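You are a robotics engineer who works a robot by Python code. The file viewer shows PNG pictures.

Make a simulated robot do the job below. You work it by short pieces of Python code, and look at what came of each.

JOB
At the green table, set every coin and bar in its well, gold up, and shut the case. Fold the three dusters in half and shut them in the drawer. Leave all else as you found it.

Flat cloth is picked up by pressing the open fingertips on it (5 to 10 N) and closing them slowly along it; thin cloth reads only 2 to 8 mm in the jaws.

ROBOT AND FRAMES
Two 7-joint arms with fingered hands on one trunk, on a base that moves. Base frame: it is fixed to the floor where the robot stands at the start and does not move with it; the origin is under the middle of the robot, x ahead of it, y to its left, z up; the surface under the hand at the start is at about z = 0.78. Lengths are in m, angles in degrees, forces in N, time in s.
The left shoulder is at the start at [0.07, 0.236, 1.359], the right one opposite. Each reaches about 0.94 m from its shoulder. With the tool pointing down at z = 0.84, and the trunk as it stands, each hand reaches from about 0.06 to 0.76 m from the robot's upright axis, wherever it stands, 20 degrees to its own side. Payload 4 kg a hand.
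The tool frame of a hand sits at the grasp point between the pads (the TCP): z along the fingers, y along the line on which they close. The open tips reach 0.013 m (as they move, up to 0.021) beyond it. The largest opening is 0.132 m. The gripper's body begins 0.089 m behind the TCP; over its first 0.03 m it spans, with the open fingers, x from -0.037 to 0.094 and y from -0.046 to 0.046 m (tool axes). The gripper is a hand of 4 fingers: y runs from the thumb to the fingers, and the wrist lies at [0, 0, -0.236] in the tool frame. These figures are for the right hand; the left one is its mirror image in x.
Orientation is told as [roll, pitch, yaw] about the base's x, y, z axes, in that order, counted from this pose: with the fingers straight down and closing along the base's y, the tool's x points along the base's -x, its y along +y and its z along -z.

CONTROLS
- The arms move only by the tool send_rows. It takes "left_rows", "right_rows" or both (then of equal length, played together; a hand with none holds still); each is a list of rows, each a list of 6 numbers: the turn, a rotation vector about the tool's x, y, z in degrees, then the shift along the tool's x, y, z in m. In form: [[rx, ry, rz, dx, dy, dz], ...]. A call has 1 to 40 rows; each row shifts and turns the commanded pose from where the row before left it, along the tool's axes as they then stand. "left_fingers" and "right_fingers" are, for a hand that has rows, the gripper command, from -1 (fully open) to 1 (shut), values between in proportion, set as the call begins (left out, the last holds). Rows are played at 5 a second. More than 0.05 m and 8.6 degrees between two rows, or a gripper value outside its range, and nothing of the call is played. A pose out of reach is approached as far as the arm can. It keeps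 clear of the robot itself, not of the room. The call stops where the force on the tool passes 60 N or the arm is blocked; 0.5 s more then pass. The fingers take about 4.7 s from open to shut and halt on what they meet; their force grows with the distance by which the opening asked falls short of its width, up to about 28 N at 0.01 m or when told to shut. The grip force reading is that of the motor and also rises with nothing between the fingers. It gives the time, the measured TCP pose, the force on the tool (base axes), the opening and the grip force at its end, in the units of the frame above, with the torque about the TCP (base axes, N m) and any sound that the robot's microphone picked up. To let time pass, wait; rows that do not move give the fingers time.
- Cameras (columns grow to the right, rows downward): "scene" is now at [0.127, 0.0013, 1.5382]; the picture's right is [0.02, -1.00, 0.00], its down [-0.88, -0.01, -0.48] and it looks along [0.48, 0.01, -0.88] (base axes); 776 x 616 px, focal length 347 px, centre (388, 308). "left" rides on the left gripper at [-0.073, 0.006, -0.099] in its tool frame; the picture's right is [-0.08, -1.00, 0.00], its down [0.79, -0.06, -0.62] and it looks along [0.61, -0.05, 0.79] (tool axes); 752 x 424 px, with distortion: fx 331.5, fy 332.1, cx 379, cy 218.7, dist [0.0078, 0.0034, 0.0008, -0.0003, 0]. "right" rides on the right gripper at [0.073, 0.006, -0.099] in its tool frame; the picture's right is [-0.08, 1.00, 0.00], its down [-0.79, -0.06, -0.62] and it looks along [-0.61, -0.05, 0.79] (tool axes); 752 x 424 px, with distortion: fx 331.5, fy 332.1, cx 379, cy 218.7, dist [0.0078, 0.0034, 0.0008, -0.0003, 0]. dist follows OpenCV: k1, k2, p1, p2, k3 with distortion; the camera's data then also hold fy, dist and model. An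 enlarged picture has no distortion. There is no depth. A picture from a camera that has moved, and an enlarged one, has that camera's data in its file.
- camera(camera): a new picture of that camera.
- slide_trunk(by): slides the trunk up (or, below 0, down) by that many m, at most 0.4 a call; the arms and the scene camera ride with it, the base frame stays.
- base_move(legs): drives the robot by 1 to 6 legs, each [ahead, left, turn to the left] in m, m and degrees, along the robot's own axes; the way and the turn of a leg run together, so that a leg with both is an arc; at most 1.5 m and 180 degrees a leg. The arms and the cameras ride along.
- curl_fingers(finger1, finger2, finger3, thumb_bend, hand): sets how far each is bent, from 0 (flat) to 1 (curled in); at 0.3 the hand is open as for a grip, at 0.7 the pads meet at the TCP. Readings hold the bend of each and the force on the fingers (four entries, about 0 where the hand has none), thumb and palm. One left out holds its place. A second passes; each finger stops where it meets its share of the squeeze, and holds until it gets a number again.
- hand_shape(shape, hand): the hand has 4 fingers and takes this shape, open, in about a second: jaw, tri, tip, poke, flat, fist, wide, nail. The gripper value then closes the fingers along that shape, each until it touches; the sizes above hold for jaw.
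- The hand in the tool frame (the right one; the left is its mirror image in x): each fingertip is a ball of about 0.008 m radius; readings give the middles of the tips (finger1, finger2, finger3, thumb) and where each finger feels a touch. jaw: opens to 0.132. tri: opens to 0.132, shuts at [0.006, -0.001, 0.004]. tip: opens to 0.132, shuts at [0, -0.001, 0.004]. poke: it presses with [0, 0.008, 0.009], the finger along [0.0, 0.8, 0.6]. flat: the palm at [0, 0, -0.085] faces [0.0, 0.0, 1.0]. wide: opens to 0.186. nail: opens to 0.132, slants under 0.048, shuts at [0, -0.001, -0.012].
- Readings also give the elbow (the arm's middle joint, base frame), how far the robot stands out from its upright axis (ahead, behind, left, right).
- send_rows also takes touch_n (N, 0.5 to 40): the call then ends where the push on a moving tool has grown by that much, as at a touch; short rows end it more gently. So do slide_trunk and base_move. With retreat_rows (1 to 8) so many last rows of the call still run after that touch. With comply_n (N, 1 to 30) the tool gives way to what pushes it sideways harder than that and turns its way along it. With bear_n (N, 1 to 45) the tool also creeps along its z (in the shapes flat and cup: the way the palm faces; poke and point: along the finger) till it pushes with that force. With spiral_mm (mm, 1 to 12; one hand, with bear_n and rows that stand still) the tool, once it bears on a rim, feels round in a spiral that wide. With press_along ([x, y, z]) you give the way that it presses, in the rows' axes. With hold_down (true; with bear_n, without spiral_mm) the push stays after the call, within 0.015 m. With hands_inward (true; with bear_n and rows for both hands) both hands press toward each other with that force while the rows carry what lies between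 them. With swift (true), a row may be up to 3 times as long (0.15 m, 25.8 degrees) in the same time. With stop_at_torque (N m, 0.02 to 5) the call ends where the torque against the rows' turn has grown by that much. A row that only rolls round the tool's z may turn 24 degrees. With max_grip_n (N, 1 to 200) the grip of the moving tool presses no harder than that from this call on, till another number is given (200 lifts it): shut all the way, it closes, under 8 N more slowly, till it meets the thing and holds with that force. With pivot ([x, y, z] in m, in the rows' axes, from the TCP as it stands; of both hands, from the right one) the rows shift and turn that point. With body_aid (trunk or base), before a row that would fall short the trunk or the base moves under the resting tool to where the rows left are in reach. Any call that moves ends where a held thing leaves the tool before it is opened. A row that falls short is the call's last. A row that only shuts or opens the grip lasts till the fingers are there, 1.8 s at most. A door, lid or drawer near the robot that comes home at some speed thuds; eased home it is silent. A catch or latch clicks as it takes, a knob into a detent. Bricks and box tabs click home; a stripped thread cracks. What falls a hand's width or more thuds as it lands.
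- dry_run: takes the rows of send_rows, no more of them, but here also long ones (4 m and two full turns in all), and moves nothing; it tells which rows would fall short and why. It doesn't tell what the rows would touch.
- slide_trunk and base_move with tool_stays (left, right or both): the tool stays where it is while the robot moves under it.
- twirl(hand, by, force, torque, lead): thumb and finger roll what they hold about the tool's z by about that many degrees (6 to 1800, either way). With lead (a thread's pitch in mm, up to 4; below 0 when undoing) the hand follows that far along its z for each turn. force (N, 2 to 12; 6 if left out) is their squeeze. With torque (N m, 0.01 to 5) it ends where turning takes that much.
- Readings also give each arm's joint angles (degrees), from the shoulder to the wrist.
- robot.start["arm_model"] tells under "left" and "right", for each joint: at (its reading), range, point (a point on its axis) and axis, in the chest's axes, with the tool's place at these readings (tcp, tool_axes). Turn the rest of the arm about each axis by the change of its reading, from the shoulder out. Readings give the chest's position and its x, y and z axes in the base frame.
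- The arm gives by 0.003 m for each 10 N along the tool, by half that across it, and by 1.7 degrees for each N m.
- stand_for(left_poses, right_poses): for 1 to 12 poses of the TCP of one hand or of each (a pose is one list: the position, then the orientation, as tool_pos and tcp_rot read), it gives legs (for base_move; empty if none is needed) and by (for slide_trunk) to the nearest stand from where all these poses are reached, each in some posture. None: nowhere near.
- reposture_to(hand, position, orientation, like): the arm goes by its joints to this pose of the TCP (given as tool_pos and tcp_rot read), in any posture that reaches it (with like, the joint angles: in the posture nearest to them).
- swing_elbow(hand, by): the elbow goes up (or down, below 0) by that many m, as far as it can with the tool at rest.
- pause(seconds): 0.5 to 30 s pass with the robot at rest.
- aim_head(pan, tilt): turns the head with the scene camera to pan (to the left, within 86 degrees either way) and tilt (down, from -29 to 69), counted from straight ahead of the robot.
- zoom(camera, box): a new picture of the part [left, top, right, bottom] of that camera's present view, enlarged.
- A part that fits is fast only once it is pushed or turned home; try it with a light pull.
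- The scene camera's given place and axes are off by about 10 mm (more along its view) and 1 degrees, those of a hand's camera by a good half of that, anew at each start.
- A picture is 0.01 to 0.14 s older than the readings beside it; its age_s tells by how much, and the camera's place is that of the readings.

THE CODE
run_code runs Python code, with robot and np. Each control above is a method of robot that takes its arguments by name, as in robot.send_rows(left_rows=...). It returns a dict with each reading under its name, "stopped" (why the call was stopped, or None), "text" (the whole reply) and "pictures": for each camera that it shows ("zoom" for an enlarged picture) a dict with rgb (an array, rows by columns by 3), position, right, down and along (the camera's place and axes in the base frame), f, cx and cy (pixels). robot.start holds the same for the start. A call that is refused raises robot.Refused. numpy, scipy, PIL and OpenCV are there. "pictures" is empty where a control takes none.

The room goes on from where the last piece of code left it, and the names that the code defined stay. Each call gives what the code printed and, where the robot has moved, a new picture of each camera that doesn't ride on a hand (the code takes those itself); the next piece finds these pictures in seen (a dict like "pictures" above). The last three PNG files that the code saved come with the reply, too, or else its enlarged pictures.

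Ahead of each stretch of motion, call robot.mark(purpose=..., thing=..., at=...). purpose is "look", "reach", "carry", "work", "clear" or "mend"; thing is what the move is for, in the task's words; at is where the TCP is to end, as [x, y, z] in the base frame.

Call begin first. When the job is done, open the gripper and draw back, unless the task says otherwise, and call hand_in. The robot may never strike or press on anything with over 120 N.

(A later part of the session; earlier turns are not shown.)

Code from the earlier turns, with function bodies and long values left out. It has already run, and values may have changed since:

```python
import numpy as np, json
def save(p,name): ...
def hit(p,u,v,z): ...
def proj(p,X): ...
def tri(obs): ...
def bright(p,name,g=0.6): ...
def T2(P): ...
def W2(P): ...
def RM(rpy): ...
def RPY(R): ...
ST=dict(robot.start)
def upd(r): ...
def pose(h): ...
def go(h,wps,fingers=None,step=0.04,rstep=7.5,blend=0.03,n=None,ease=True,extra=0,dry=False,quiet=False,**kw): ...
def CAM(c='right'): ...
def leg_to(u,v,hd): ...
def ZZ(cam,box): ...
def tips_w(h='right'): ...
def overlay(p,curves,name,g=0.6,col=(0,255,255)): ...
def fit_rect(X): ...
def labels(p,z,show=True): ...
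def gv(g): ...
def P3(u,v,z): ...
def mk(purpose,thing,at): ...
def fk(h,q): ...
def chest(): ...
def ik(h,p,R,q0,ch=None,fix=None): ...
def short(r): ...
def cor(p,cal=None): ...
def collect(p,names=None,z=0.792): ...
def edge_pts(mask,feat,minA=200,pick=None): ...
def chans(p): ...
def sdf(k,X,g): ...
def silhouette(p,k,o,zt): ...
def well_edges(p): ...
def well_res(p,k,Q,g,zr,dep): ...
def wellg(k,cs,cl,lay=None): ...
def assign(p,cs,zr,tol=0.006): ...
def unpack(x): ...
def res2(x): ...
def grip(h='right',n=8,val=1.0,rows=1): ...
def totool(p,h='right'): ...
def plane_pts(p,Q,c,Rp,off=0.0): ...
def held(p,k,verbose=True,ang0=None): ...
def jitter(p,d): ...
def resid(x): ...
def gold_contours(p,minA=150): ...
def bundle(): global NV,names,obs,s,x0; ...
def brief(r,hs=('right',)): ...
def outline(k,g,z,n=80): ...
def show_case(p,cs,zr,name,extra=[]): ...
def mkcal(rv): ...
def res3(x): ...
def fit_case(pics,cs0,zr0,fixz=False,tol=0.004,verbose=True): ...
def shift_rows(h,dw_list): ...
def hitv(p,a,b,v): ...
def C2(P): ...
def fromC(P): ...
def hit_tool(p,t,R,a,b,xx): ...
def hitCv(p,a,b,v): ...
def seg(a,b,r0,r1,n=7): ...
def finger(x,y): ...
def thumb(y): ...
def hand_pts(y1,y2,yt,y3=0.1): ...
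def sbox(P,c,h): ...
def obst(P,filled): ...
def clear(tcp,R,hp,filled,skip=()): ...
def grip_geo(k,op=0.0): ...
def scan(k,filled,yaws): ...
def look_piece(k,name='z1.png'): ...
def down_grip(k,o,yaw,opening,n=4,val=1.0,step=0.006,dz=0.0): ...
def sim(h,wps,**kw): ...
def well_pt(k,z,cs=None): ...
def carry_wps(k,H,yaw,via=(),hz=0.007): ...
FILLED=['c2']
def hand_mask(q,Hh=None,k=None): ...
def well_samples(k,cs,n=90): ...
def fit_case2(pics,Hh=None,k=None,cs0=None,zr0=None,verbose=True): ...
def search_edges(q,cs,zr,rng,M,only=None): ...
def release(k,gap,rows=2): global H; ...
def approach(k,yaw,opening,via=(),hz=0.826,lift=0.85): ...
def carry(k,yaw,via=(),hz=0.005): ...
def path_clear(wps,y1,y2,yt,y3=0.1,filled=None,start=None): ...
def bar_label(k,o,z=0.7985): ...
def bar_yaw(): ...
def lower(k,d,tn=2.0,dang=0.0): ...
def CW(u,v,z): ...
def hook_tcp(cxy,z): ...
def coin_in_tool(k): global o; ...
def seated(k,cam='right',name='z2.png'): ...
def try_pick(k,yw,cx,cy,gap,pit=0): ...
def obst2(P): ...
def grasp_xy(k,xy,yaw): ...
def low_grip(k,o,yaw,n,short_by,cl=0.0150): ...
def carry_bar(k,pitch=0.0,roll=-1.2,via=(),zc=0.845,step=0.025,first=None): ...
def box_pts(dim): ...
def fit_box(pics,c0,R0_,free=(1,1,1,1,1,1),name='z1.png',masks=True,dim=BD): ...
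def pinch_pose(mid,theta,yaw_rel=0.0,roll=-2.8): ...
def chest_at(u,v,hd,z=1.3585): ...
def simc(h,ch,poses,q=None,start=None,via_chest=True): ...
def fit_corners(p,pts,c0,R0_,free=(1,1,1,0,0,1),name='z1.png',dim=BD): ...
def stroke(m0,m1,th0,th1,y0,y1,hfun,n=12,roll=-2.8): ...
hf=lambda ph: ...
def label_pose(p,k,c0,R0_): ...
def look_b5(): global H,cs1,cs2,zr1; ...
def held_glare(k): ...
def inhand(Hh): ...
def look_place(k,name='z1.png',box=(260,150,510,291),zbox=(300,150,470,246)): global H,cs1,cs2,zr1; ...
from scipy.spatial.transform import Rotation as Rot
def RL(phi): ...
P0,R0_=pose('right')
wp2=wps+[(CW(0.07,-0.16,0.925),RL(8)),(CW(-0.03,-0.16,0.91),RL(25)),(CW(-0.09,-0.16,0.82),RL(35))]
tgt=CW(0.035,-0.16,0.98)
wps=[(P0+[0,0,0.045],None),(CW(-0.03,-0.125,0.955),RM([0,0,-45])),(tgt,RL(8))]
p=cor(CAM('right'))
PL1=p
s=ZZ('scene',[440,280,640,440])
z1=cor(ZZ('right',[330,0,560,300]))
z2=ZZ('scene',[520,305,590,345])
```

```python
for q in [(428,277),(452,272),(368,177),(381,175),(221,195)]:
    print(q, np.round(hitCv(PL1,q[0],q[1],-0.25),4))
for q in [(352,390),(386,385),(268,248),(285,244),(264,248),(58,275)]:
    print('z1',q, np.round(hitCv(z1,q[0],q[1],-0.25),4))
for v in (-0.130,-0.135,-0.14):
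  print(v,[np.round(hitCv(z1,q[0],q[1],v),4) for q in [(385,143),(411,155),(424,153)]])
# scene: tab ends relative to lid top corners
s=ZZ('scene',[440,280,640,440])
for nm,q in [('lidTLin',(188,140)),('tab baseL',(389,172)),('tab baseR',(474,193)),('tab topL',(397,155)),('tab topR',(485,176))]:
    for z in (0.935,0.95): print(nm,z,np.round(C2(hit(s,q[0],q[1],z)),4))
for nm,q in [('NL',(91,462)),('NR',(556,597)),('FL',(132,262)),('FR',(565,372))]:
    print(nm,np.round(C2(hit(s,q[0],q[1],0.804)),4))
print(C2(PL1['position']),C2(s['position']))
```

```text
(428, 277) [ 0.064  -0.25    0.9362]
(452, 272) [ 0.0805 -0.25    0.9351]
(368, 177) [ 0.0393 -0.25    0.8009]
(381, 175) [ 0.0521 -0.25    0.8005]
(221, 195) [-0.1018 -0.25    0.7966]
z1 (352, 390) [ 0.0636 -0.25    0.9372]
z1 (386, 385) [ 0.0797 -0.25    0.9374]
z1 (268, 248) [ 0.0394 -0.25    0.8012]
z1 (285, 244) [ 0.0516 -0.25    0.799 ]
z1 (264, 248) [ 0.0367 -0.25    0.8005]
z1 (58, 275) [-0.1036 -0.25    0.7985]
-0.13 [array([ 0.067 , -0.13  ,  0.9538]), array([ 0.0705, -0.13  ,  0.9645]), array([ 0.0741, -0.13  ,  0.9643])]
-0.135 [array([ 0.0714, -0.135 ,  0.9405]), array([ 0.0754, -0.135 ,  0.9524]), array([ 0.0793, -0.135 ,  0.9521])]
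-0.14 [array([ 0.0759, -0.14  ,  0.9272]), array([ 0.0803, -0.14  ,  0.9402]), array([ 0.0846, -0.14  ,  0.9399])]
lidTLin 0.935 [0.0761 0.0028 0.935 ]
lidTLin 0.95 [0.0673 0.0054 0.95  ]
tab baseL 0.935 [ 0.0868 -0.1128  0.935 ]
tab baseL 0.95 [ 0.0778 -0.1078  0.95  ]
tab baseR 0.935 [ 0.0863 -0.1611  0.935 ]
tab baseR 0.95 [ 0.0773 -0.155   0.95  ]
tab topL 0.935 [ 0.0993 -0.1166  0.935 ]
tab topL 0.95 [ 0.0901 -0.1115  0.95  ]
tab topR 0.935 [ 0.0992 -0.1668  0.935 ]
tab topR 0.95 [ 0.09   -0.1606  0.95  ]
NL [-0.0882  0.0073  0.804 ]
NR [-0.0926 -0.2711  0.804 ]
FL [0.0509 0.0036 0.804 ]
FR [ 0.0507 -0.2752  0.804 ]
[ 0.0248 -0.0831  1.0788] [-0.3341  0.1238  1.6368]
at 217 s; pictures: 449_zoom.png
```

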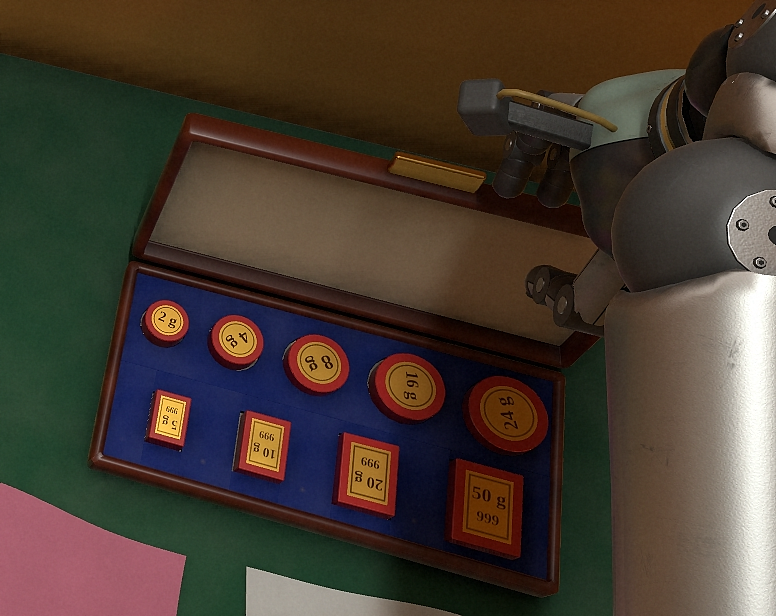

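```python
Hh=np.array([0.040,0.804]); Ll=0.139
def dl(th): t=np.radians(th); return np.array([-np.cos(t),np.sin(t)]),np.array([np.sin(t),np.cos(t)])
def lidpts(th):
    d,n=dl(th); out=[]
    for r_ in np.linspace(0.05,Ll,60): out+= [Hh+r_*d, Hh+r_*d+0.016*n]
    for n_ in np.linspace(0,0.016,12): out.append(Hh+Ll*d+n_*n)
    for r_ in np.linspace(Ll,0.153,12): out+=[Hh+r_*d+0.009*n,Hh+r_*d+0.013*n]
    return np.array(out)
def segd(P,a,b):
    t=np.clip(((P-a)@(b-a))/((b-a)@(b-a)),0,1); return np.linalg.norm(P-(a+t[:,None]*(b-a)),axis=1).min()
def fork(T,phi,g):
    f=np.radians(phi); y=np.array([np.cos(f),np.sin(f)]); z=np.array([np.sin(f),-np.cos(f)])
    F=T+(g+0.0175)*y+0.002*z
    Tb=T+0.03*(-0.585*y-0.81*z); Fb=F+0.03*(0.585*y-0.81*z)
    ok=[th for th in np.arange(0,100.1,0.25) if segd(lidpts(th),T,Tb)>0.0095 and segd(lidpts(th),F,Fb)>0.008 and (F-Hh)@dl(th)[1]>0.016 and (T-Hh)@dl(th)[1]<0.009]
    tcp=T+(g/2+0.0095)*y-0.0035*z
    return tcp,F,(min(ok),max(ok)) if ok else None
G=0.038
path=[]
for th,phi in zip([100,92,82,70,58,46,34,24,16],[2,4,8,13,18,23,27,30,30]):
    d,n=dl(th); rt=0.124+(100-th)/84*0.013; nt=-0.020+(100-th)/84*0.009
    path.append((Hh+rt*d+nt*n,phi))
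path+=[(np.array(t),30) for t in [(-0.101,0.821),(-0.108,0.814),(-0.1125,0.807),(-0.114,0.801),(-0.115,0.799)]]
for T,phi in path:
    tcp,F,rg=fork(T,phi,G); print(np.round(T,4),phi,np.round(tcp,4),np.round(F,4),rg,'rim clr',round(np.linalg.norm(T-[-0.1,0.8042])-0.0095,4))
print(leg_to(0.08,-0.10,11))
ch=chest_at(0.08,-0.10,11,1.4574)
poses=[(CW(fork(T,phi,G)[0][0],-0.11,fork(T,phi,G)[0][1]),RL(phi)) for T,phi in path]
print(simc('right',ch,poses))
```

```text
[0.0418 0.9296] 2 [0.0702 0.9341] [0.0974 0.9295] (np.float64(95.25), np.float64(100.0)) rim clr 0.1798
[0.0252 0.9298] 4 [0.0534 0.9353] [0.0807 0.9317] (np.float64(87.75), np.float64(97.25)) rim clr 0.1679
[0.0045 0.927 ] 8 [0.0322 0.9345] [0.0597 0.9328] (np.float64(78.25), np.float64(88.0)) rim clr 0.1517
[-0.0198  0.9191] 13 [0.0072 0.929 ] [0.0348 0.9297] (np.float64(67.0), np.float64(76.5)) rim clr 0.1307
[-0.0423  0.9065] 18 [-0.0163  0.9186] [0.0111 0.9217] (np.float64(55.5), np.float64(64.75)) rim clr 0.1079
[-0.0622  0.8893] 23 [-0.0373  0.9037] [-0.0103  0.9092] (np.float64(44.0), np.float64(52.5)) rim clr 0.0837
[-0.0785  0.8683] 27 [-0.0547  0.8844] [-0.0281  0.8917] (np.float64(32.75), np.float64(39.5)) rim clr 0.0581
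[-0.0888  0.8484] 30 [-0.0659  0.8657] [-0.0398  0.8744] (np.float64(23.25), np.float64(28.25)) rim clr 0.0361
[-0.0947  0.8312] 30 [-0.0718  0.8485] [-0.0457  0.8572] (np.float64(15.75), np.float64(18.0)) rim clr 0.018
[-0.101  0.821] 30 [-0.0781  0.8383] [-0.0519  0.847 ] (np.float64(10.75), np.float64(11.25)) rim clr 0.0073
[-0.108  0.814] 30 [-0.0851  0.8313] [-0.0589  0.84  ] (np.float64(5.0), np.float64(6.75)) rim clr 0.0032
[-0.1125  0.807 ] 30 [-0.0896  0.8243] [-0.0634  0.833 ] (np.float64(1.75), np.float64(2.75)) rim clr 0.0033
[-0.114  0.801] 30 [-0.0911  0.8183] [-0.0649  0.827 ] None rim clr 0.0049
[-0.115  0.799] 30 [-0.0921  0.8163] [-0.0659  0.825 ] None rim clr 0.0064
[-0.16808228216991794, 0.02217621408000559, -15.2]
   q [ 45.  -5.  -2.  39.  18. -82. -13.] elb [ 0.418 -0.304  1.236] minv -0.331 j6min -93.0 j2min -5.0 err 0.0
   q [ 38.  -5.  -4.  51.  21. -85. -15.] elb [ 0.389 -0.306  1.206] minv -0.306 j6min -85.0 j2min -5.0 err 0.0
   q [ 30.  -4.  -6.  64.  23. -86. -16.] elb [ 0.351 -0.308  1.174] minv -0.308 j6min -86.0 j2min -4.0 err 0.0
   q [ 21.  -4.  -6.  75.  24. -84. -17.] elb [ 0.306 -0.31   1.147] minv -0.31 j6min -86.0 j2min -4.0 err 0.0
   q [ 14.  -4.  -6.  83.  24. -79. -18.] elb [ 0.263 -0.307  1.129] minv -0.31 j6min -83.0 j2min -4.0 err 0.0
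   q [  7.  -6.  -4.  89.  22. -72. -19.] elb [ 0.221 -0.297  1.119] minv -0.305 j6min -77.0 j2min -6.0 err 0.0
   q [  1.  -8.  -1.  91.  19. -64. -20.] elb [ 0.189 -0.284  1.115] minv -0.293 j6min -70.0 j2min -8.0 err 0.0
   q [ -2. -10.   1.  91.  14. -57. -19.] elb [ 0.168 -0.274  1.115] minv -0.281 j6min -62.0 j2min -10.0 err 0.0
   q [ -3. -11.   2.  89.  13. -55. -19.] elb [ 0.164 -0.273  1.115] minv -0.274 j6min -56.0 j2min -11.0 err 0.0
   q [ -4. -11.   3.  88.  12. -53. -18.] elb [ 0.16  -0.272  1.115] minv -0.272 j6min -53.0 j2min -11.0 err 0.0
   q [ -5. -11.   3.  88.  11. -52. -18.] elb [ 0.154 -0.271  1.115] minv -0.271 j6min -52.0 j2min -11.0 err 0.0
   q [ -5. -11.   4.  87.  11. -51. -18.] elb [ 0.151 -0.271  1.115] minv -0.271 j6min -51.0 j2min -11.0 err 0.0
   q [ -5. -11.   4.  86.  10. -50. -18.] elb [ 0.151 -0.271  1.115] minv -0.271 j6min -50.0 j2min -11.0 err 0.0
   q [ -5. -11.   4.  86.  10. -49. -18.] elb [ 0.151 -0.271  1.115] minv -0.271 j6min -49.0 j2min -11.0 err 0.0
[ -5.2743 -11.1515   3.9971  85.926   10.1971 -49.4227 -17.7783]
at 217 s; pictures: none, as the robot has not moved
```

```python
mk('reach','case lid',pose('right')[0])
r=robot.base_move(legs=[leg_to(0.08,-0.10,11)],tool_stays='right'); upd(r); brief(r,('right','left'))
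print(ST['robot x, y, heading'],ST['chest position'],C2(pose('right')[0]))
p=cor(CAM('right')); bright(p,'a.png',0.7); PL2=p
ov=[np.array([CW(0.064,v,0.937) for v in (-0.25,-0.1)]),np.array([CW(0.080,v,0.936) for v in (-0.25,-0.1)]),np.array([CW(u,-0.25,0.801) for u in (-0.1,0.04)]),np.array([CW(0.0754,v,0.9524) for v in (-0.135,-0.085)])]
overlay(p,ov,'b.png',0.7)
```

```text
t 221.9 stopped: None
  right uvz [ 0.7446 -0.3393  0.9799] rot [7.9, 0.2, -78.2] F [-0.2, -0.1, 0.4] gap 0.034 grip 0.1 elb [ 0.354 -0.332  1.173] q [30.2, 0.2, -2.4, 71.8, 19.2, -94.1, -17.3]
  left uvz [0.5655 0.325  0.9938] rot [-0.1, 0.2, 11.3] F [0.2, 0.0, 0.0] gap 0.1318 grip 0.0 elb [0.247 0.185 1.127] q [11.9, 5.9, 22.3, 98.8, 2.3, -112.1, 64.7]
[0.0991, -0.0827, 11.5] [0.1025, -0.0801, 1.4572] [ 0.0378 -0.1532  0.9799]
at 222 s; pictures: scene, a.png, b.png
```

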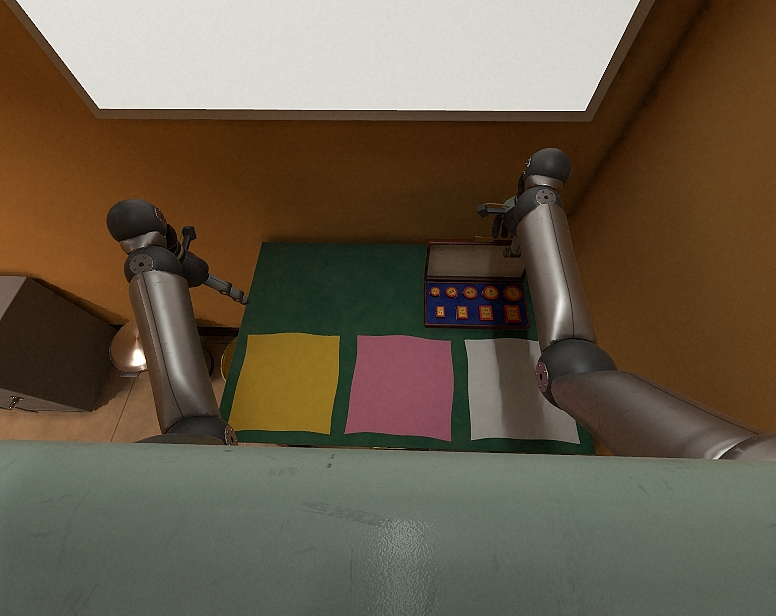

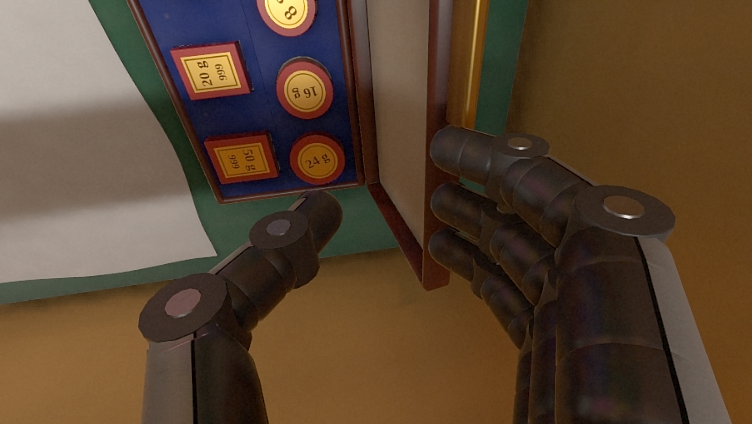

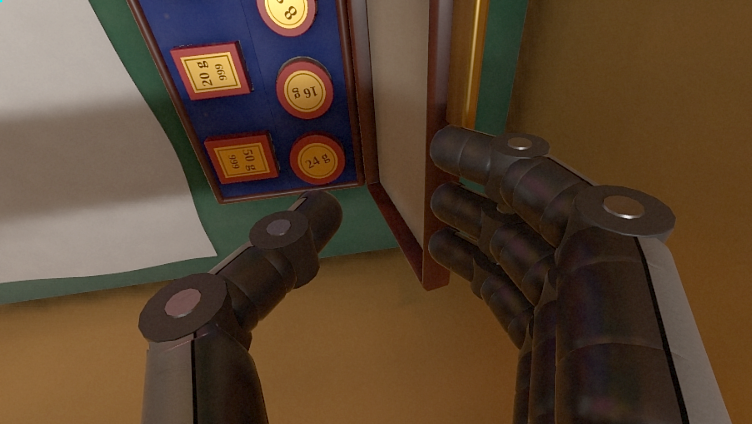

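```python
for q in [(426,290),(449,285),(367,185),(219,203)]:
    print(q, np.round(hitCv(PL2,q[0],q[1],-0.25),4))
for nm,X in [('lid in',CW(0.064,-0.25,0.937)),('lid out',CW(0.080,-0.25,0.936)),('hinge',CW(0.0393,-0.25,0.801)),('NR',CW(-0.1018,-0.25,0.7966))]:
    print(nm,np.round(proj(PL2,X),1))
z1=cor(ZZ('right',[180,130,500,310])); bright(z1,'a.png',0.6)
SD=ZZ('scene',[210,300,610,480]); save(SD,'b.png')
```

```text
(426, 290) [ 0.0652 -0.25    0.9384]
(449, 285) [ 0.0811 -0.25    0.9371]
(367, 185) [ 0.04   -0.25    0.8005]
(219, 203) [-0.1028 -0.25    0.7989]
lid in [423.8 288.6]
lid out [446.9 283.9]
hinge [366.3 185.4]
NR [220.7 201.5]
at 222 s; pictures: a.png, b.png
```

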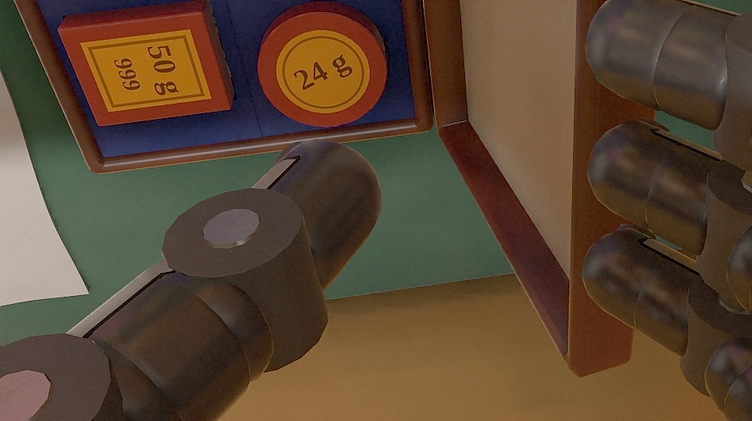

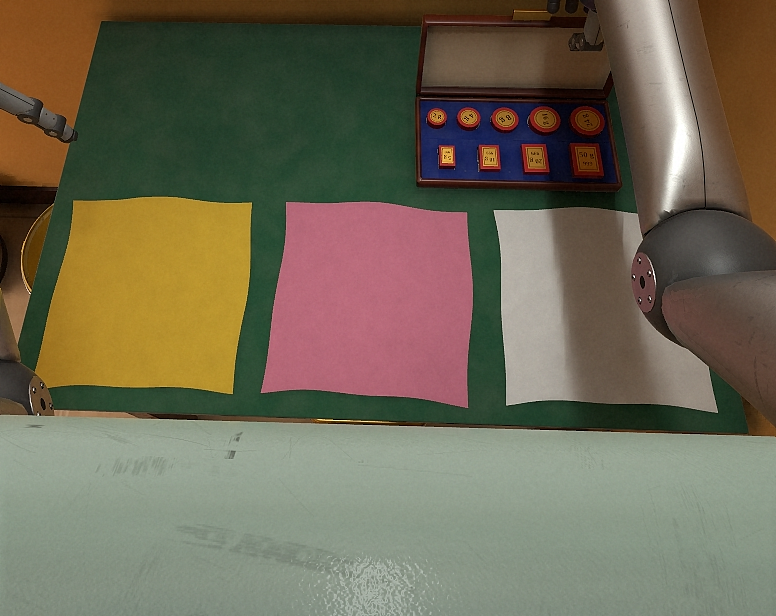

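```python
G=0.041
path=[]
for th,phi in zip([100,92,82,70,58,46,34,24,16],[2,4,8,13,18,23,27,29,29]):
    d,n=dl(th); rt=0.128+(100-th)/84*0.009; nt=-0.021+(100-th)/84*0.010
    path.append((Hh+rt*d+nt*n,phi))
tail=[(np.array(t),29) for t in [(-0.101,0.821),(-0.108,0.814),(-0.1125,0.807),(-0.114,0.801),(-0.115,0.798)]]
def LP(T,phi): t=fork(T,phi,G)[0]; return (CW(t[0],-0.11,t[1]),RL(phi))
e=LP(*path[0]); ce=C2(e[0]); print(ce)
w1=[(CW(ce[0]+0.001,-0.11,0.977),RL(3)),e]
mk('reach','case lid',e[0])
r=go('right',w1,fingers=gv(G),step=0.022,blend=0.012)
p=cor(CAM('right')); bright(p,'a.png',0.7)
print(ST['right_finger forces'])
if r['stopped'] is None and max(ST['right_finger forces'])<1:
    w2=[LP(*q) for q in path[1:]]
    mk('work','case lid',w2[-1][0])
    r=go('right',w2,step=0.016,blend=0.008); print(r['text'][-400:] if r['stopped'] else '',r.get('sound'),ST['right_finger forces'])
    p=cor(CAM('right')); bright(p,'b.png',0.7); PL3=p
```

```text
[ 0.0714 -0.11    0.9382]
t 224.2 stopped: None
  right uvz [ 0.7776 -0.2966  0.9389] rot [2.2, -0.2, -78.7] F [-0.2, -0.1, 0.3] gap 0.041 grip 0.1 elb [ 0.41  -0.306  1.224] q [42.6, -3.9, -2.6, 44.9, 17.1, -85.0, -12.4]
[0.0, 0.1, 0.0, 0.1, 0.0, 0.0]
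t 227.9 stopped: None
  right uvz [ 0.6361 -0.2958  0.8487] rot [28.8, 0.0, -78.5] F [-0.5, -0.3, -0.5] gap 0.039 grip 0.1 elb [ 0.166 -0.278  1.114] q [-2.9, -9.4, 2.0, 89.5, 12.5, -56.4, -17.1]
 None [0.0, 0.0, 0.0, 0.1, 0.6, 0.0]
at 228 s; pictures: scene, a.png, b.png
```

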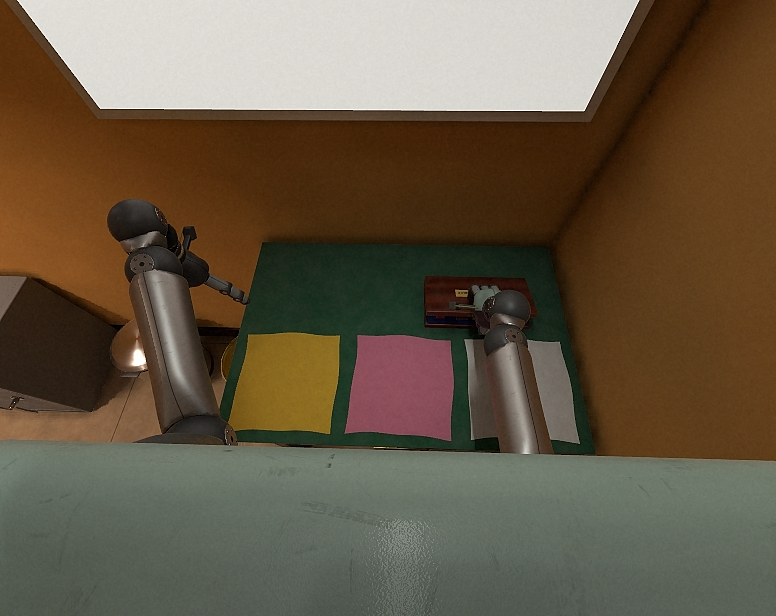

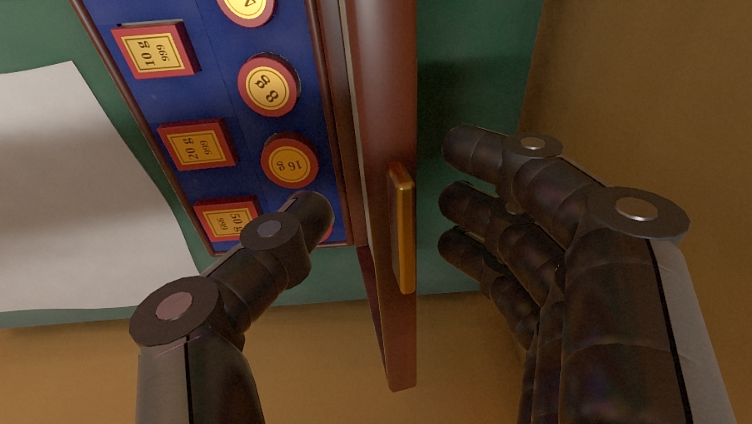

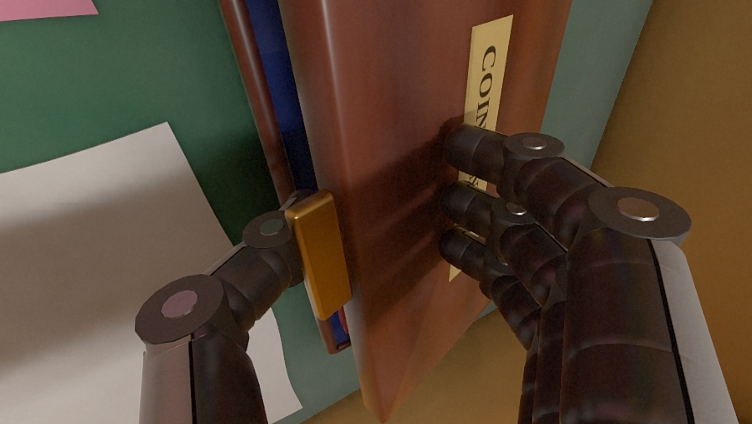

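```python
for q in [(283,196),(219,2),(330,352)]: print(np.round(C2(hit(PL3,q[0],q[1],0.801)),4))
w3=[LP(*q) for q in tail]
print([np.round(C2(w[0]),4) for w in w3])
mk('work','case lid',w3[-1][0])
r=go('right',w3,step=0.005,blend=0.002,touch_n=4); print(r['text'][:1500]); 
p=cor(CAM('right')); bright(p,'b.png',0.7); PL4=p
```

```text
[-0.099  -0.1154  0.801 ]
[-0.1004 -0.0399  0.801 ]
[-0.0989 -0.2499  0.801 ]
[array([-0.0765, -0.11  ,  0.8386]), array([-0.0835, -0.11  ,  0.8316]), array([-0.088 , -0.11  ,  0.8246]), array([-0.0895, -0.11  ,  0.8186]), array([-0.0905, -0.11  ,  0.8156])]
t 230.5 stopped: stopped in row 10 (right hand): the force on the tool changed by as much as was asked; the commanded pose now lies on the row's line, as far along as the tool got
  right uvz [ 0.6166 -0.2966  0.8211] rot [30.1, 0.2, -78.9] F [-0.7, 0.2, 2.9] gap 0.0435 grip 8.9 elb [ 0.148 -0.288  1.112] q [-6.0, -7.7, 1.3, 87.6, 8.7, -50.7, -11.9]
  !! heard: thud
  !! stopped in row 10 (right hand): the force on the tool changed by as much as was asked; the commanded pose now lies on the row's line, as far along as the tool got
time: 230.5
left_tool_pos: [0.493, 0.427, 0.9937]
left_tcp_rot: [-0.1, 0.2, 11.3]
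left_force: [0.1, -0.2, -0.1]
left_torque: [0.03, 0.02, 0.0]
left_finger_gap: 0.1318
left_grip_force: 0.0
left_shape: jaw
left_bend: [0.3, 0.3, 0.3, 0.3]
left_finger forces: [0.0, 0.0, 0.0, 0.0, 0.0, 0.1]
left_fingertips: [[-0.0231, 0.0735, 0.0054], [-0.0011, 0.0745, 0.0043], [0.0236, 0.0735, 0.0048], [0.0, -0.0754, 0.0043]]
left_joint angles: [12.1, 6.0, 22.2, 98.4, 2.3, -111.9, 64.7]
left_elbow: [0.2079, 0.23, 1.1268]
right_tool_pos: [0.6619, -0.1735, 0.8211]
right_tcp_rot: [30.1, 0.2, -78.9]
right_force: [-0.7, 0.2, 2.9]
right_torque: [0.15, -0.48, 0.02]
right_finger_gap: 0.0435
right_grip_force: 8.9
right_shape: jaw
right_bend: [0.57, 0.57, 0.57, 0.57]
right_finger forces: [3.4, 3.3, 3.5, 0.0, 8.9, 0.0]
right_fingertips: [[0.0229, 0.0301, 0.0051], [0.0001, 0.0302, 0.005], [-0.0224, 0.0299, 0.0043], [0.0002, -0.031, 0.0033]]
right_touch: [[0.0229, 0.0299, 0.0137], [0.0, 0.0299, 0.0136], [-0.0231, 0.0305, 0.0145], [0.0002, -0.0255, -0.0054]]
right_joint angles: [-6.0, -7.7, 1.3, 87.6, 8.7, -50.7, -11.9]
right_elbow: [0.2001, -0.2541, 1.1119]
right joints allow a turn about the tool's z of: [0.0, -320.0]
trunk travel left (down, up): [-0.937, 0.003]
robot x, y, heading: [0.0991, -0.0827, 11.5]
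stands out: [0.59, 0.29, 0.5, 0.3]
chest position: [0.1004, -0.0797, 1.4574]
chest axes: [[0.9798, 0.1997, -0.002], [-0.1997, 0.9799, -0.0009], [0.0017, 0.0013, 1.0]]
head pan, tilt: [0.9, 61.2]
heard: th
at 230 s; pictures: scene, b.png
```

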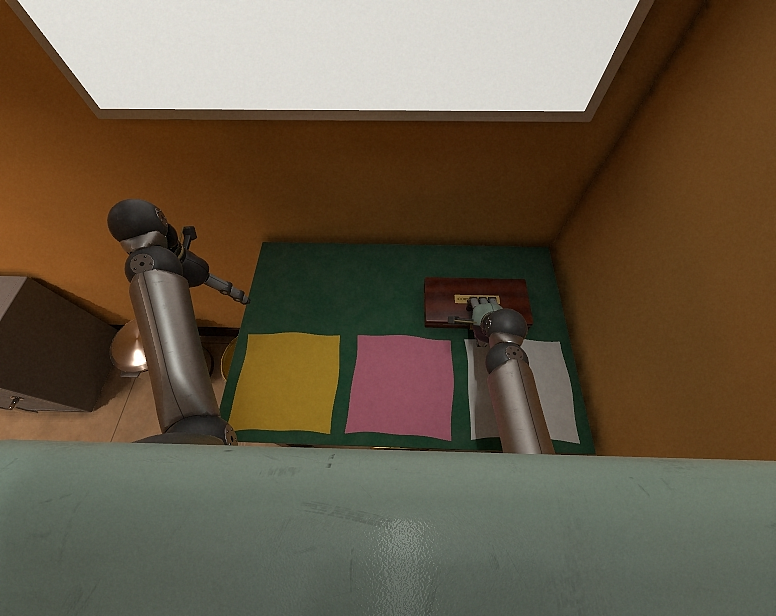

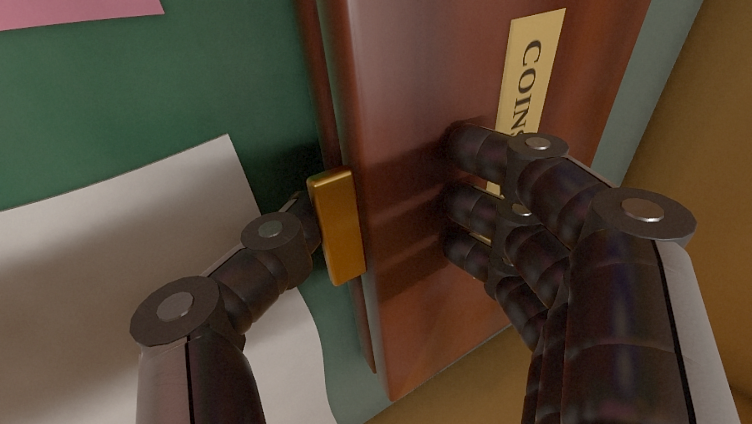

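```python
P,R=pose('right'); c=C2(P)
mk('work','case lid',CW(c[0]-0.008,c[1],0.815))
r=go('right',[(P,R),(CW(c[0]-0.004,c[1],c[2]),R),(CW(c[0]-0.009,c[1],c[2]),RL(27))],fingers=gv(0.050),n=4,blend=0.001); print(ST['right_finger forces'],r.get('heard'))
P,R=pose('right')
r=go('right',[(P+[0,0,-0.011],R)],n=4,touch_n=4); print(ST['right_finger forces'],r.get('heard'),r.get('right_touch'))
print(np.round([C2(t) for t in tips_w('right')],4))
p=cor(CAM('right')); bright(p,'b.png',0.7); PL5=p
z=cor(ZZ('right',[250,0,450,424])); bright(z,'a.png',0.6)
```

```text
t 231.4 stopped: None
  right uvz [ 0.6086 -0.2966  0.8206] rot [26.3, -0.1, -78.5] F [-1.0, -0.2, 3.1] gap 0.051 grip 0.1 elb [ 0.151 -0.291  1.112] q [-5.3, -7.1, 0.2, 88.0, 10.6, -55.6, -12.7]
[0.6, 0.5, 1.7, 0.1, 0.1, 0.0] None
t 232.4 stopped: stopped in row 3 (right hand): the force on the tool changed by as much as was asked; the commanded pose now lies on the row's line, as far along as the tool got
  right uvz [ 0.6086 -0.2971  0.8213] rot [26.2, 0.0, -78.5] F [0.2, -0.8, 2.1] gap 0.05 grip 0.0 elb [ 0.151 -0.291  1.112] q [-5.4, -7.1, 0.3, 88.2, 10.5, -55.8, -12.6]
  !! stopped in row 3 (right hand): the force on the tool changed by as much as was asked; the commanded pose now lies on the row's line, as far along as the tool got
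[1.7, 0.0, 0.1, 0.1, 0.0, 0.1] None [[0.0241, 0.0345, 0.0145], None, None, None]
[[-0.0654 -0.0873  0.8308]
 [-0.0648 -0.11    0.8307]
 [-0.0662 -0.1335  0.8319]
 [-0.128  -0.111   0.8036]]
at 232 s; pictures: scene, b.png, a.png
```

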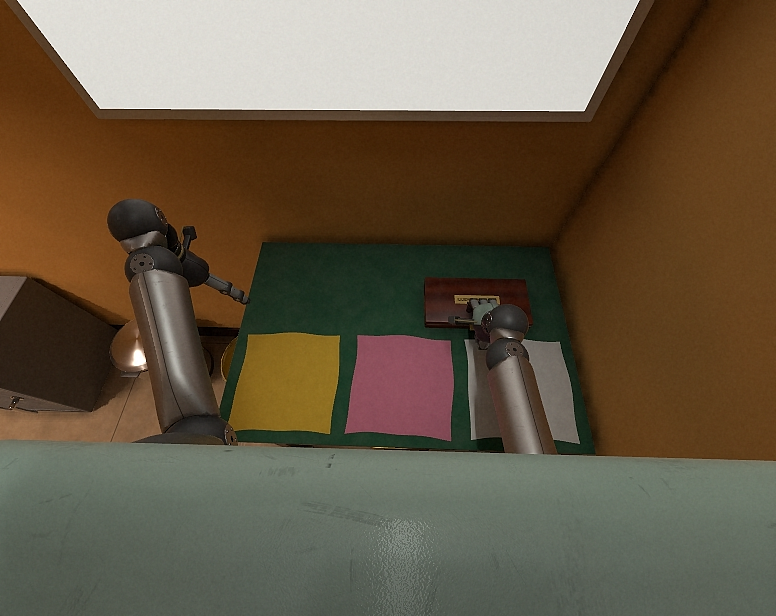

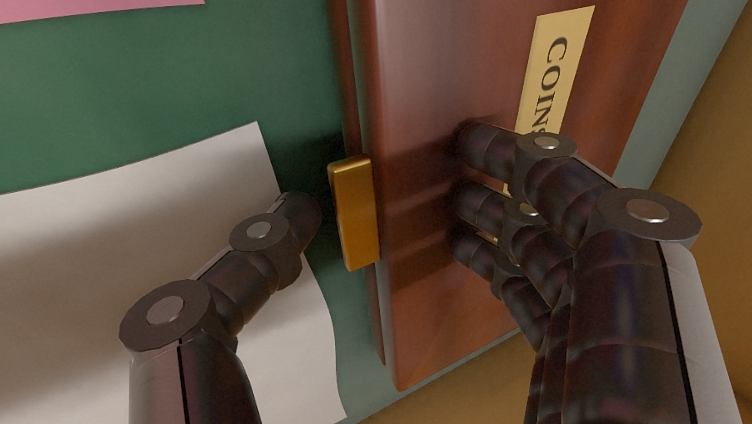

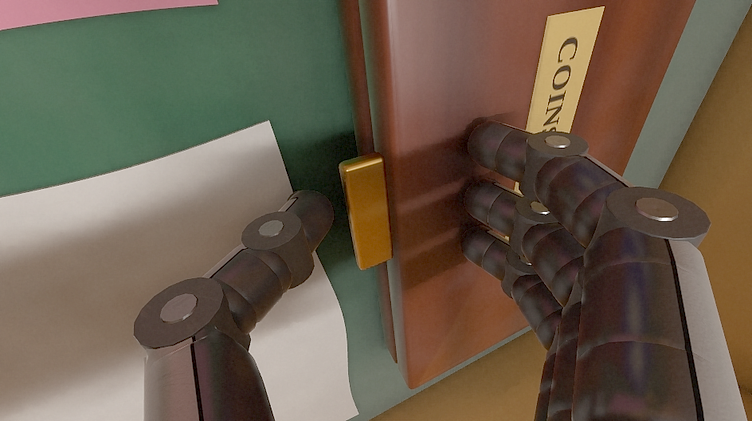

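```python
P,R=pose('right')
tgt=P3(0.55,-0.235,0.875)
w=[(P+W2(np.array([-0.012,0,0.022])) if False else P+np.array([-0.012,-0.002,0.022]),R),(tgt,RL(45))]
print(short(go('right',w,dry=True)))
mk('clear','case lid',tgt)
r=go('right',w,step=0.03,blend=0.012)
p=cor(CAM('right')); bright(p,'a.png',0.7); PL6=p
s=ZZ('scene',[410,260,550,345]); bright(s,'b.png',0.6)
SD2=ZZ('scene',[210,300,610,480]); SH1=ZZ('scene',[355,425,445,470]); bright(SH1,'c.png',0.6)
```

```text
every row is in reach
t 233.9 stopped: None
  right uvz [ 0.5503 -0.2338  0.8752] rot [44.6, 0.1, -79.1] F [-0.1, 0.2, 0.3] gap 0.0508 grip 0.0 elb [ 0.041 -0.292  1.13 ] q [-23.8, -5.9, -13.8, 103.8, 18.7, -34.5, -10.6]
at 234 s; pictures: scene, a.png, b.png, c.png
```

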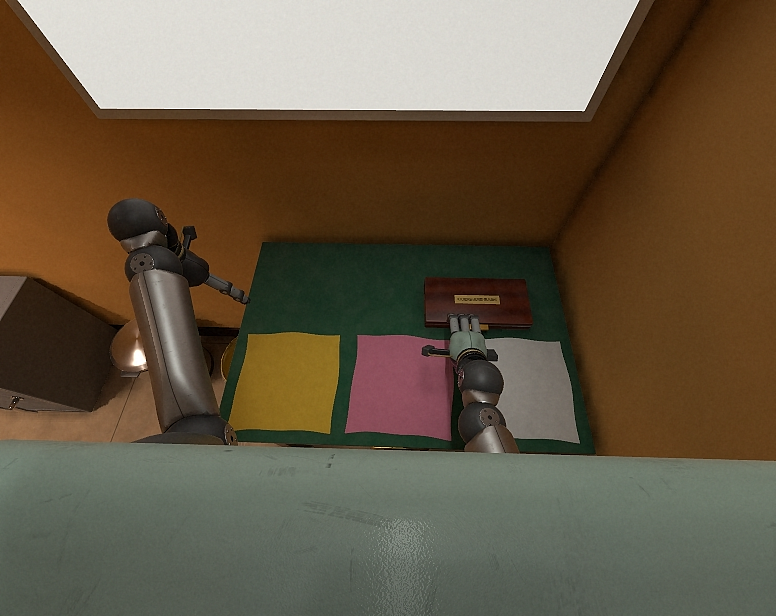

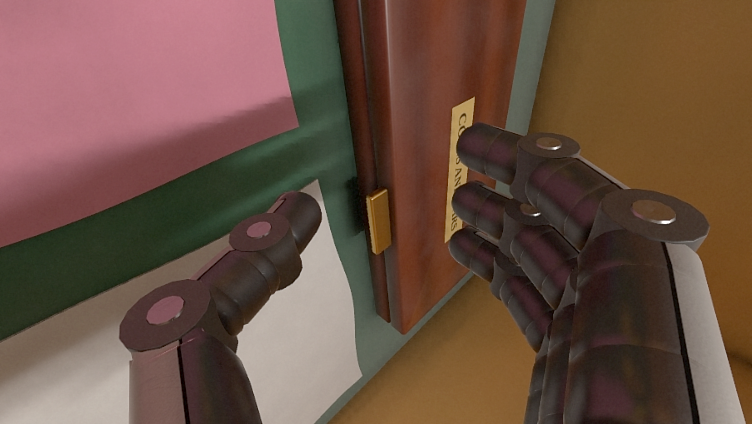

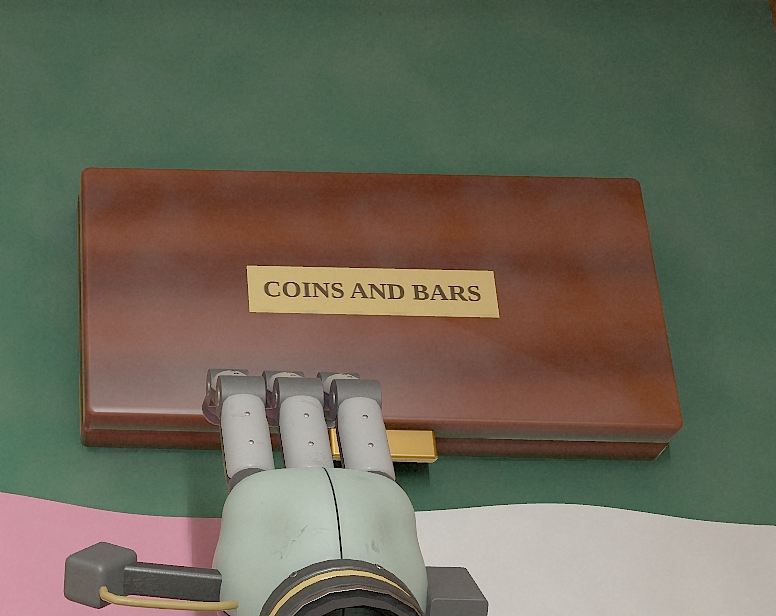

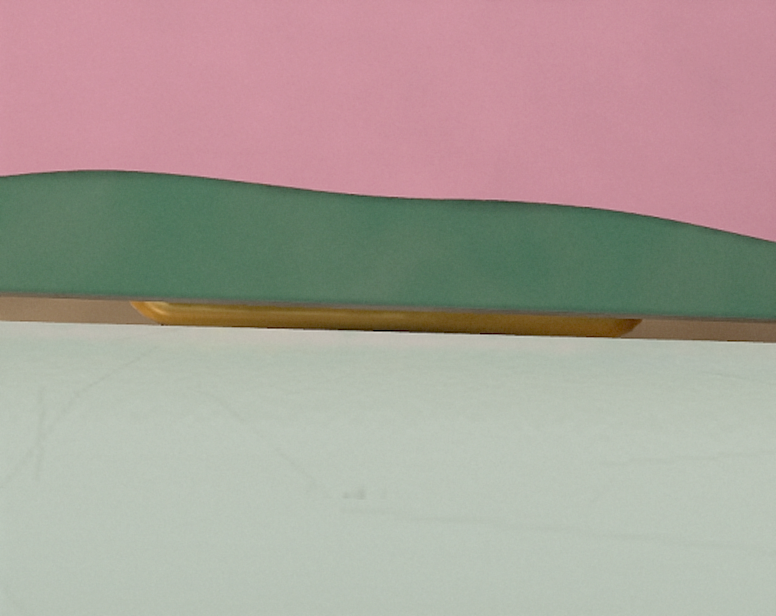

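```python
z=cor(ZZ('right',[340,240,460,350])); bright(z,'a.png',0.5); ZS=z
z=cor(ZZ('right',[310,0,430,100])); bright(z,'b.png',0.5)
for q in [(403,334),(473,272),(390,322),(378,313)]: print(np.round(hitCv(PL6,q[0],q[1],-0.25),4))
# label corners triangulated between two hand views
print([np.round(C2(tri([(PL5,a[0],a[1]),(PL6,b[0],b[1])])[0]),4) for a,b in [((536,15),(453,107)),((594,6),(475,97))]])
```

```text
[-0.0984 -0.25    0.8208]
[ 0.01   -0.25    0.8259]
[-0.0974 -0.25    0.8027]
[-0.0982 -0.25    0.7865]
[array([-0.0421, -0.0507,  0.8227]), array([-0.0174, -0.0512,  0.8234])]
at 234 s; pictures: a.png, b.png
```

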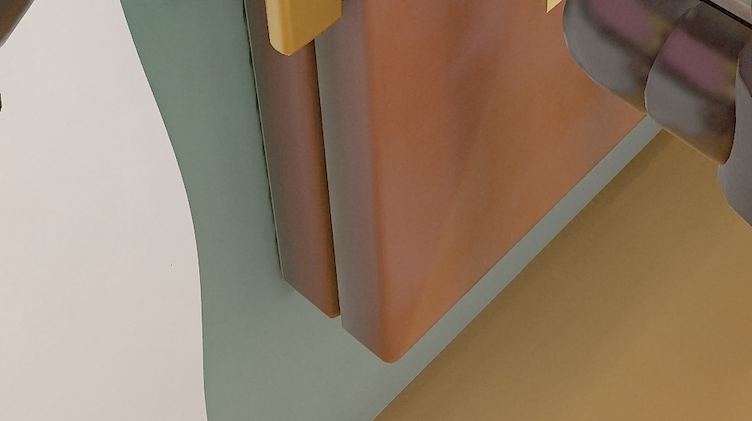

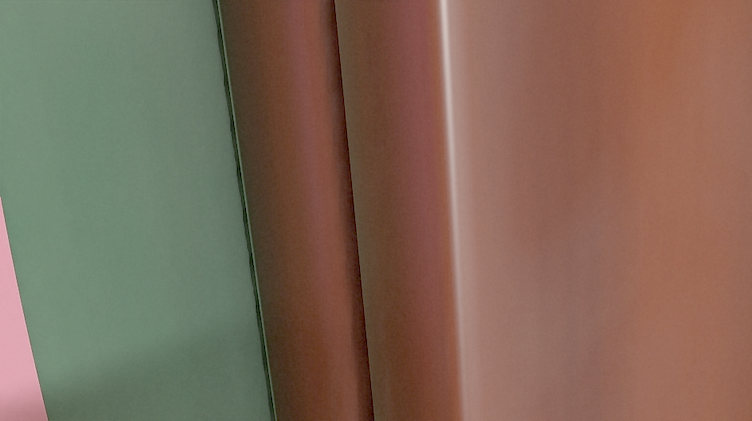

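```python
pl=CAM('left'); bright(pl,'a.png',0.6); PLL=pl
print(T2(pl['position']),np.round(pl['along'],2),np.round(pl['right'],2),np.round(pl['down'],2))
for q in [(379,420),(100,420),(650,420),(379,218),(379,0)]: print(q,np.round(T2(hit(pl,q[0],q[1],0)),2))
save(robot.start['pictures']['scene'],'b.png')
```

```text
[0.6384 0.3311 1.0922] [-0.6  -0.17 -0.78] [ 0.27 -0.96  0.  ] [-0.76 -0.21  0.62]
(379, 420) [-2.25  0.09  0.  ]
(100, 420) [-2.38  2.26  0.  ]
(650, 420) [-2.06 -2.04  0.  ]
(379, 218) [-0.22  0.26  0.  ]
(379, 0) [0.54 0.32 0.  ]
at 234 s; pictures: a.png, b.png
```

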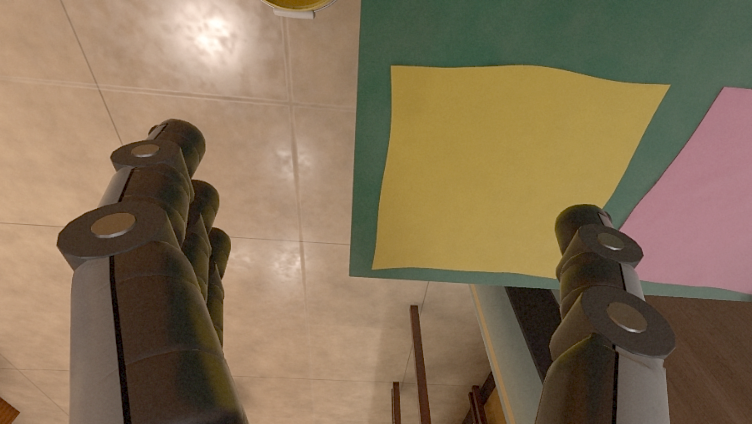

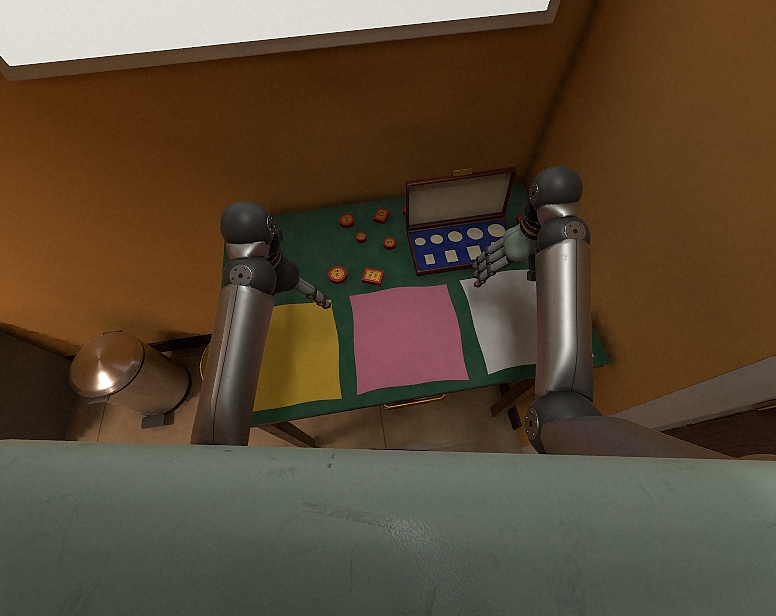

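```python
z=ZZ('left',[360,270,560,424]); bright(z,'a.png',0.6)
for q in [(414,306),(395,383),(476,386)]: print(q,np.round(T2(hit(pl,q[0],q[1],0)),2))
S0=robot.start['pictures']['scene']
for a,b in [((384,409),(135,312)),((444,398),(638,326))]:
    X=tri([(S0,a[0],a[1]),(SH1,b[0],b[1])]); print(np.round(T2(X[0]),3),X[1:])
for q in [(0,297),(776,322)]: print('edge',np.round(T2(hit(SH1,q[0],q[1],0.782)),4))
from PIL import Image
Image.fromarray(S0['rgb'][370:450,250:550]).resize((1200,320),Image.BICUBIC).point(lambda x:int(255*(x/255)**0.6)).save('b.png')
```

```text
(414, 306) [-0.79  0.03  0.  ]
(395, 383) [-1.64  0.03  0.  ]
(476, 386) [-1.63 -0.53  0.  ]
[ 0.323 -0.047  0.637] ([0.0008, 0.0008],)
[ 0.321 -0.203  0.646] ([0.001, 0.001],)
edge [ 0.309  -0.0173  0.782 ]
edge [ 0.308  -0.2242  0.782 ]
at 234 s; pictures: a.png, b.png
```

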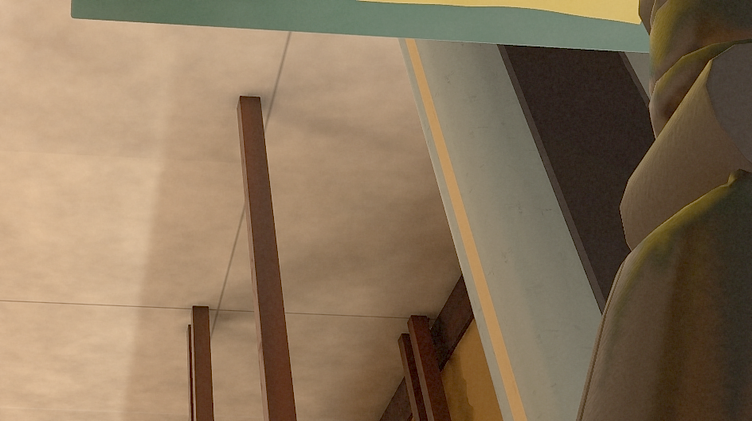

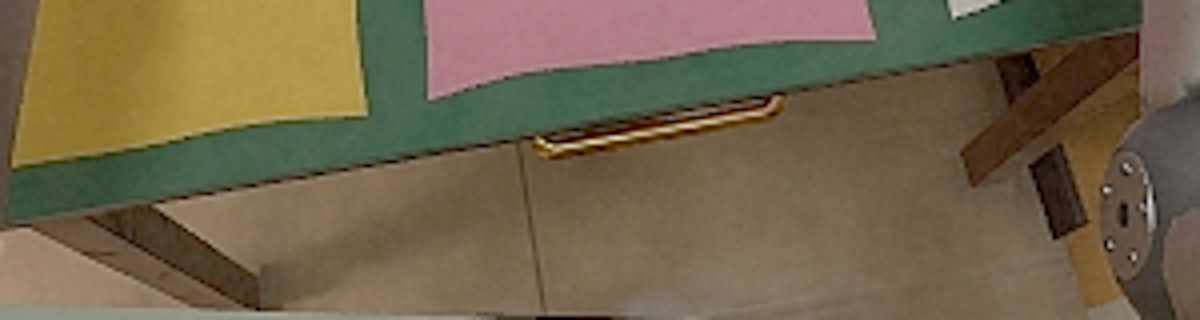

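```python
mk('reach','drawer handle',P3(0.30,-0.035,0.875))
r=robot.base_move(legs=[leg_to(-0.17,0.10,11)]); upd(r); brief(r,('right','left'))
print(ST['robot x, y, heading'],ST['chest position'])
p=cor(CAM('right')); bright(p,'a.png',0.6); PD1=p
SD3=ZZ('scene',[280,240,640,440]); bright(SD3,'b.png',0.6)
```

```text
t 236.6 stopped: None
  right uvz [ 0.2998 -0.0403  0.8754] rot [44.6, 0.1, -79.4] F [-0.5, -0.7, 0.3] gap 0.0508 grip 0.2 elb [-0.209 -0.096  1.13 ] q [-24.0, -5.8, -13.8, 103.9, 18.6, -34.5, -10.6]
  left uvz [0.3192 0.5189 0.9936] rot [-0.1, 0.1, 11.0] F [0.3, 0.0, -0.5] gap 0.1318 grip 0.1 elb [0.002 0.381 1.127] q [12.1, 6.0, 22.2, 98.4, 2.3, -112.0, 64.7]
[-0.1814, 0.0607, 11.1] [-0.182, 0.0655, 1.4573]
at 237 s; pictures: scene, a.png, b.png
```

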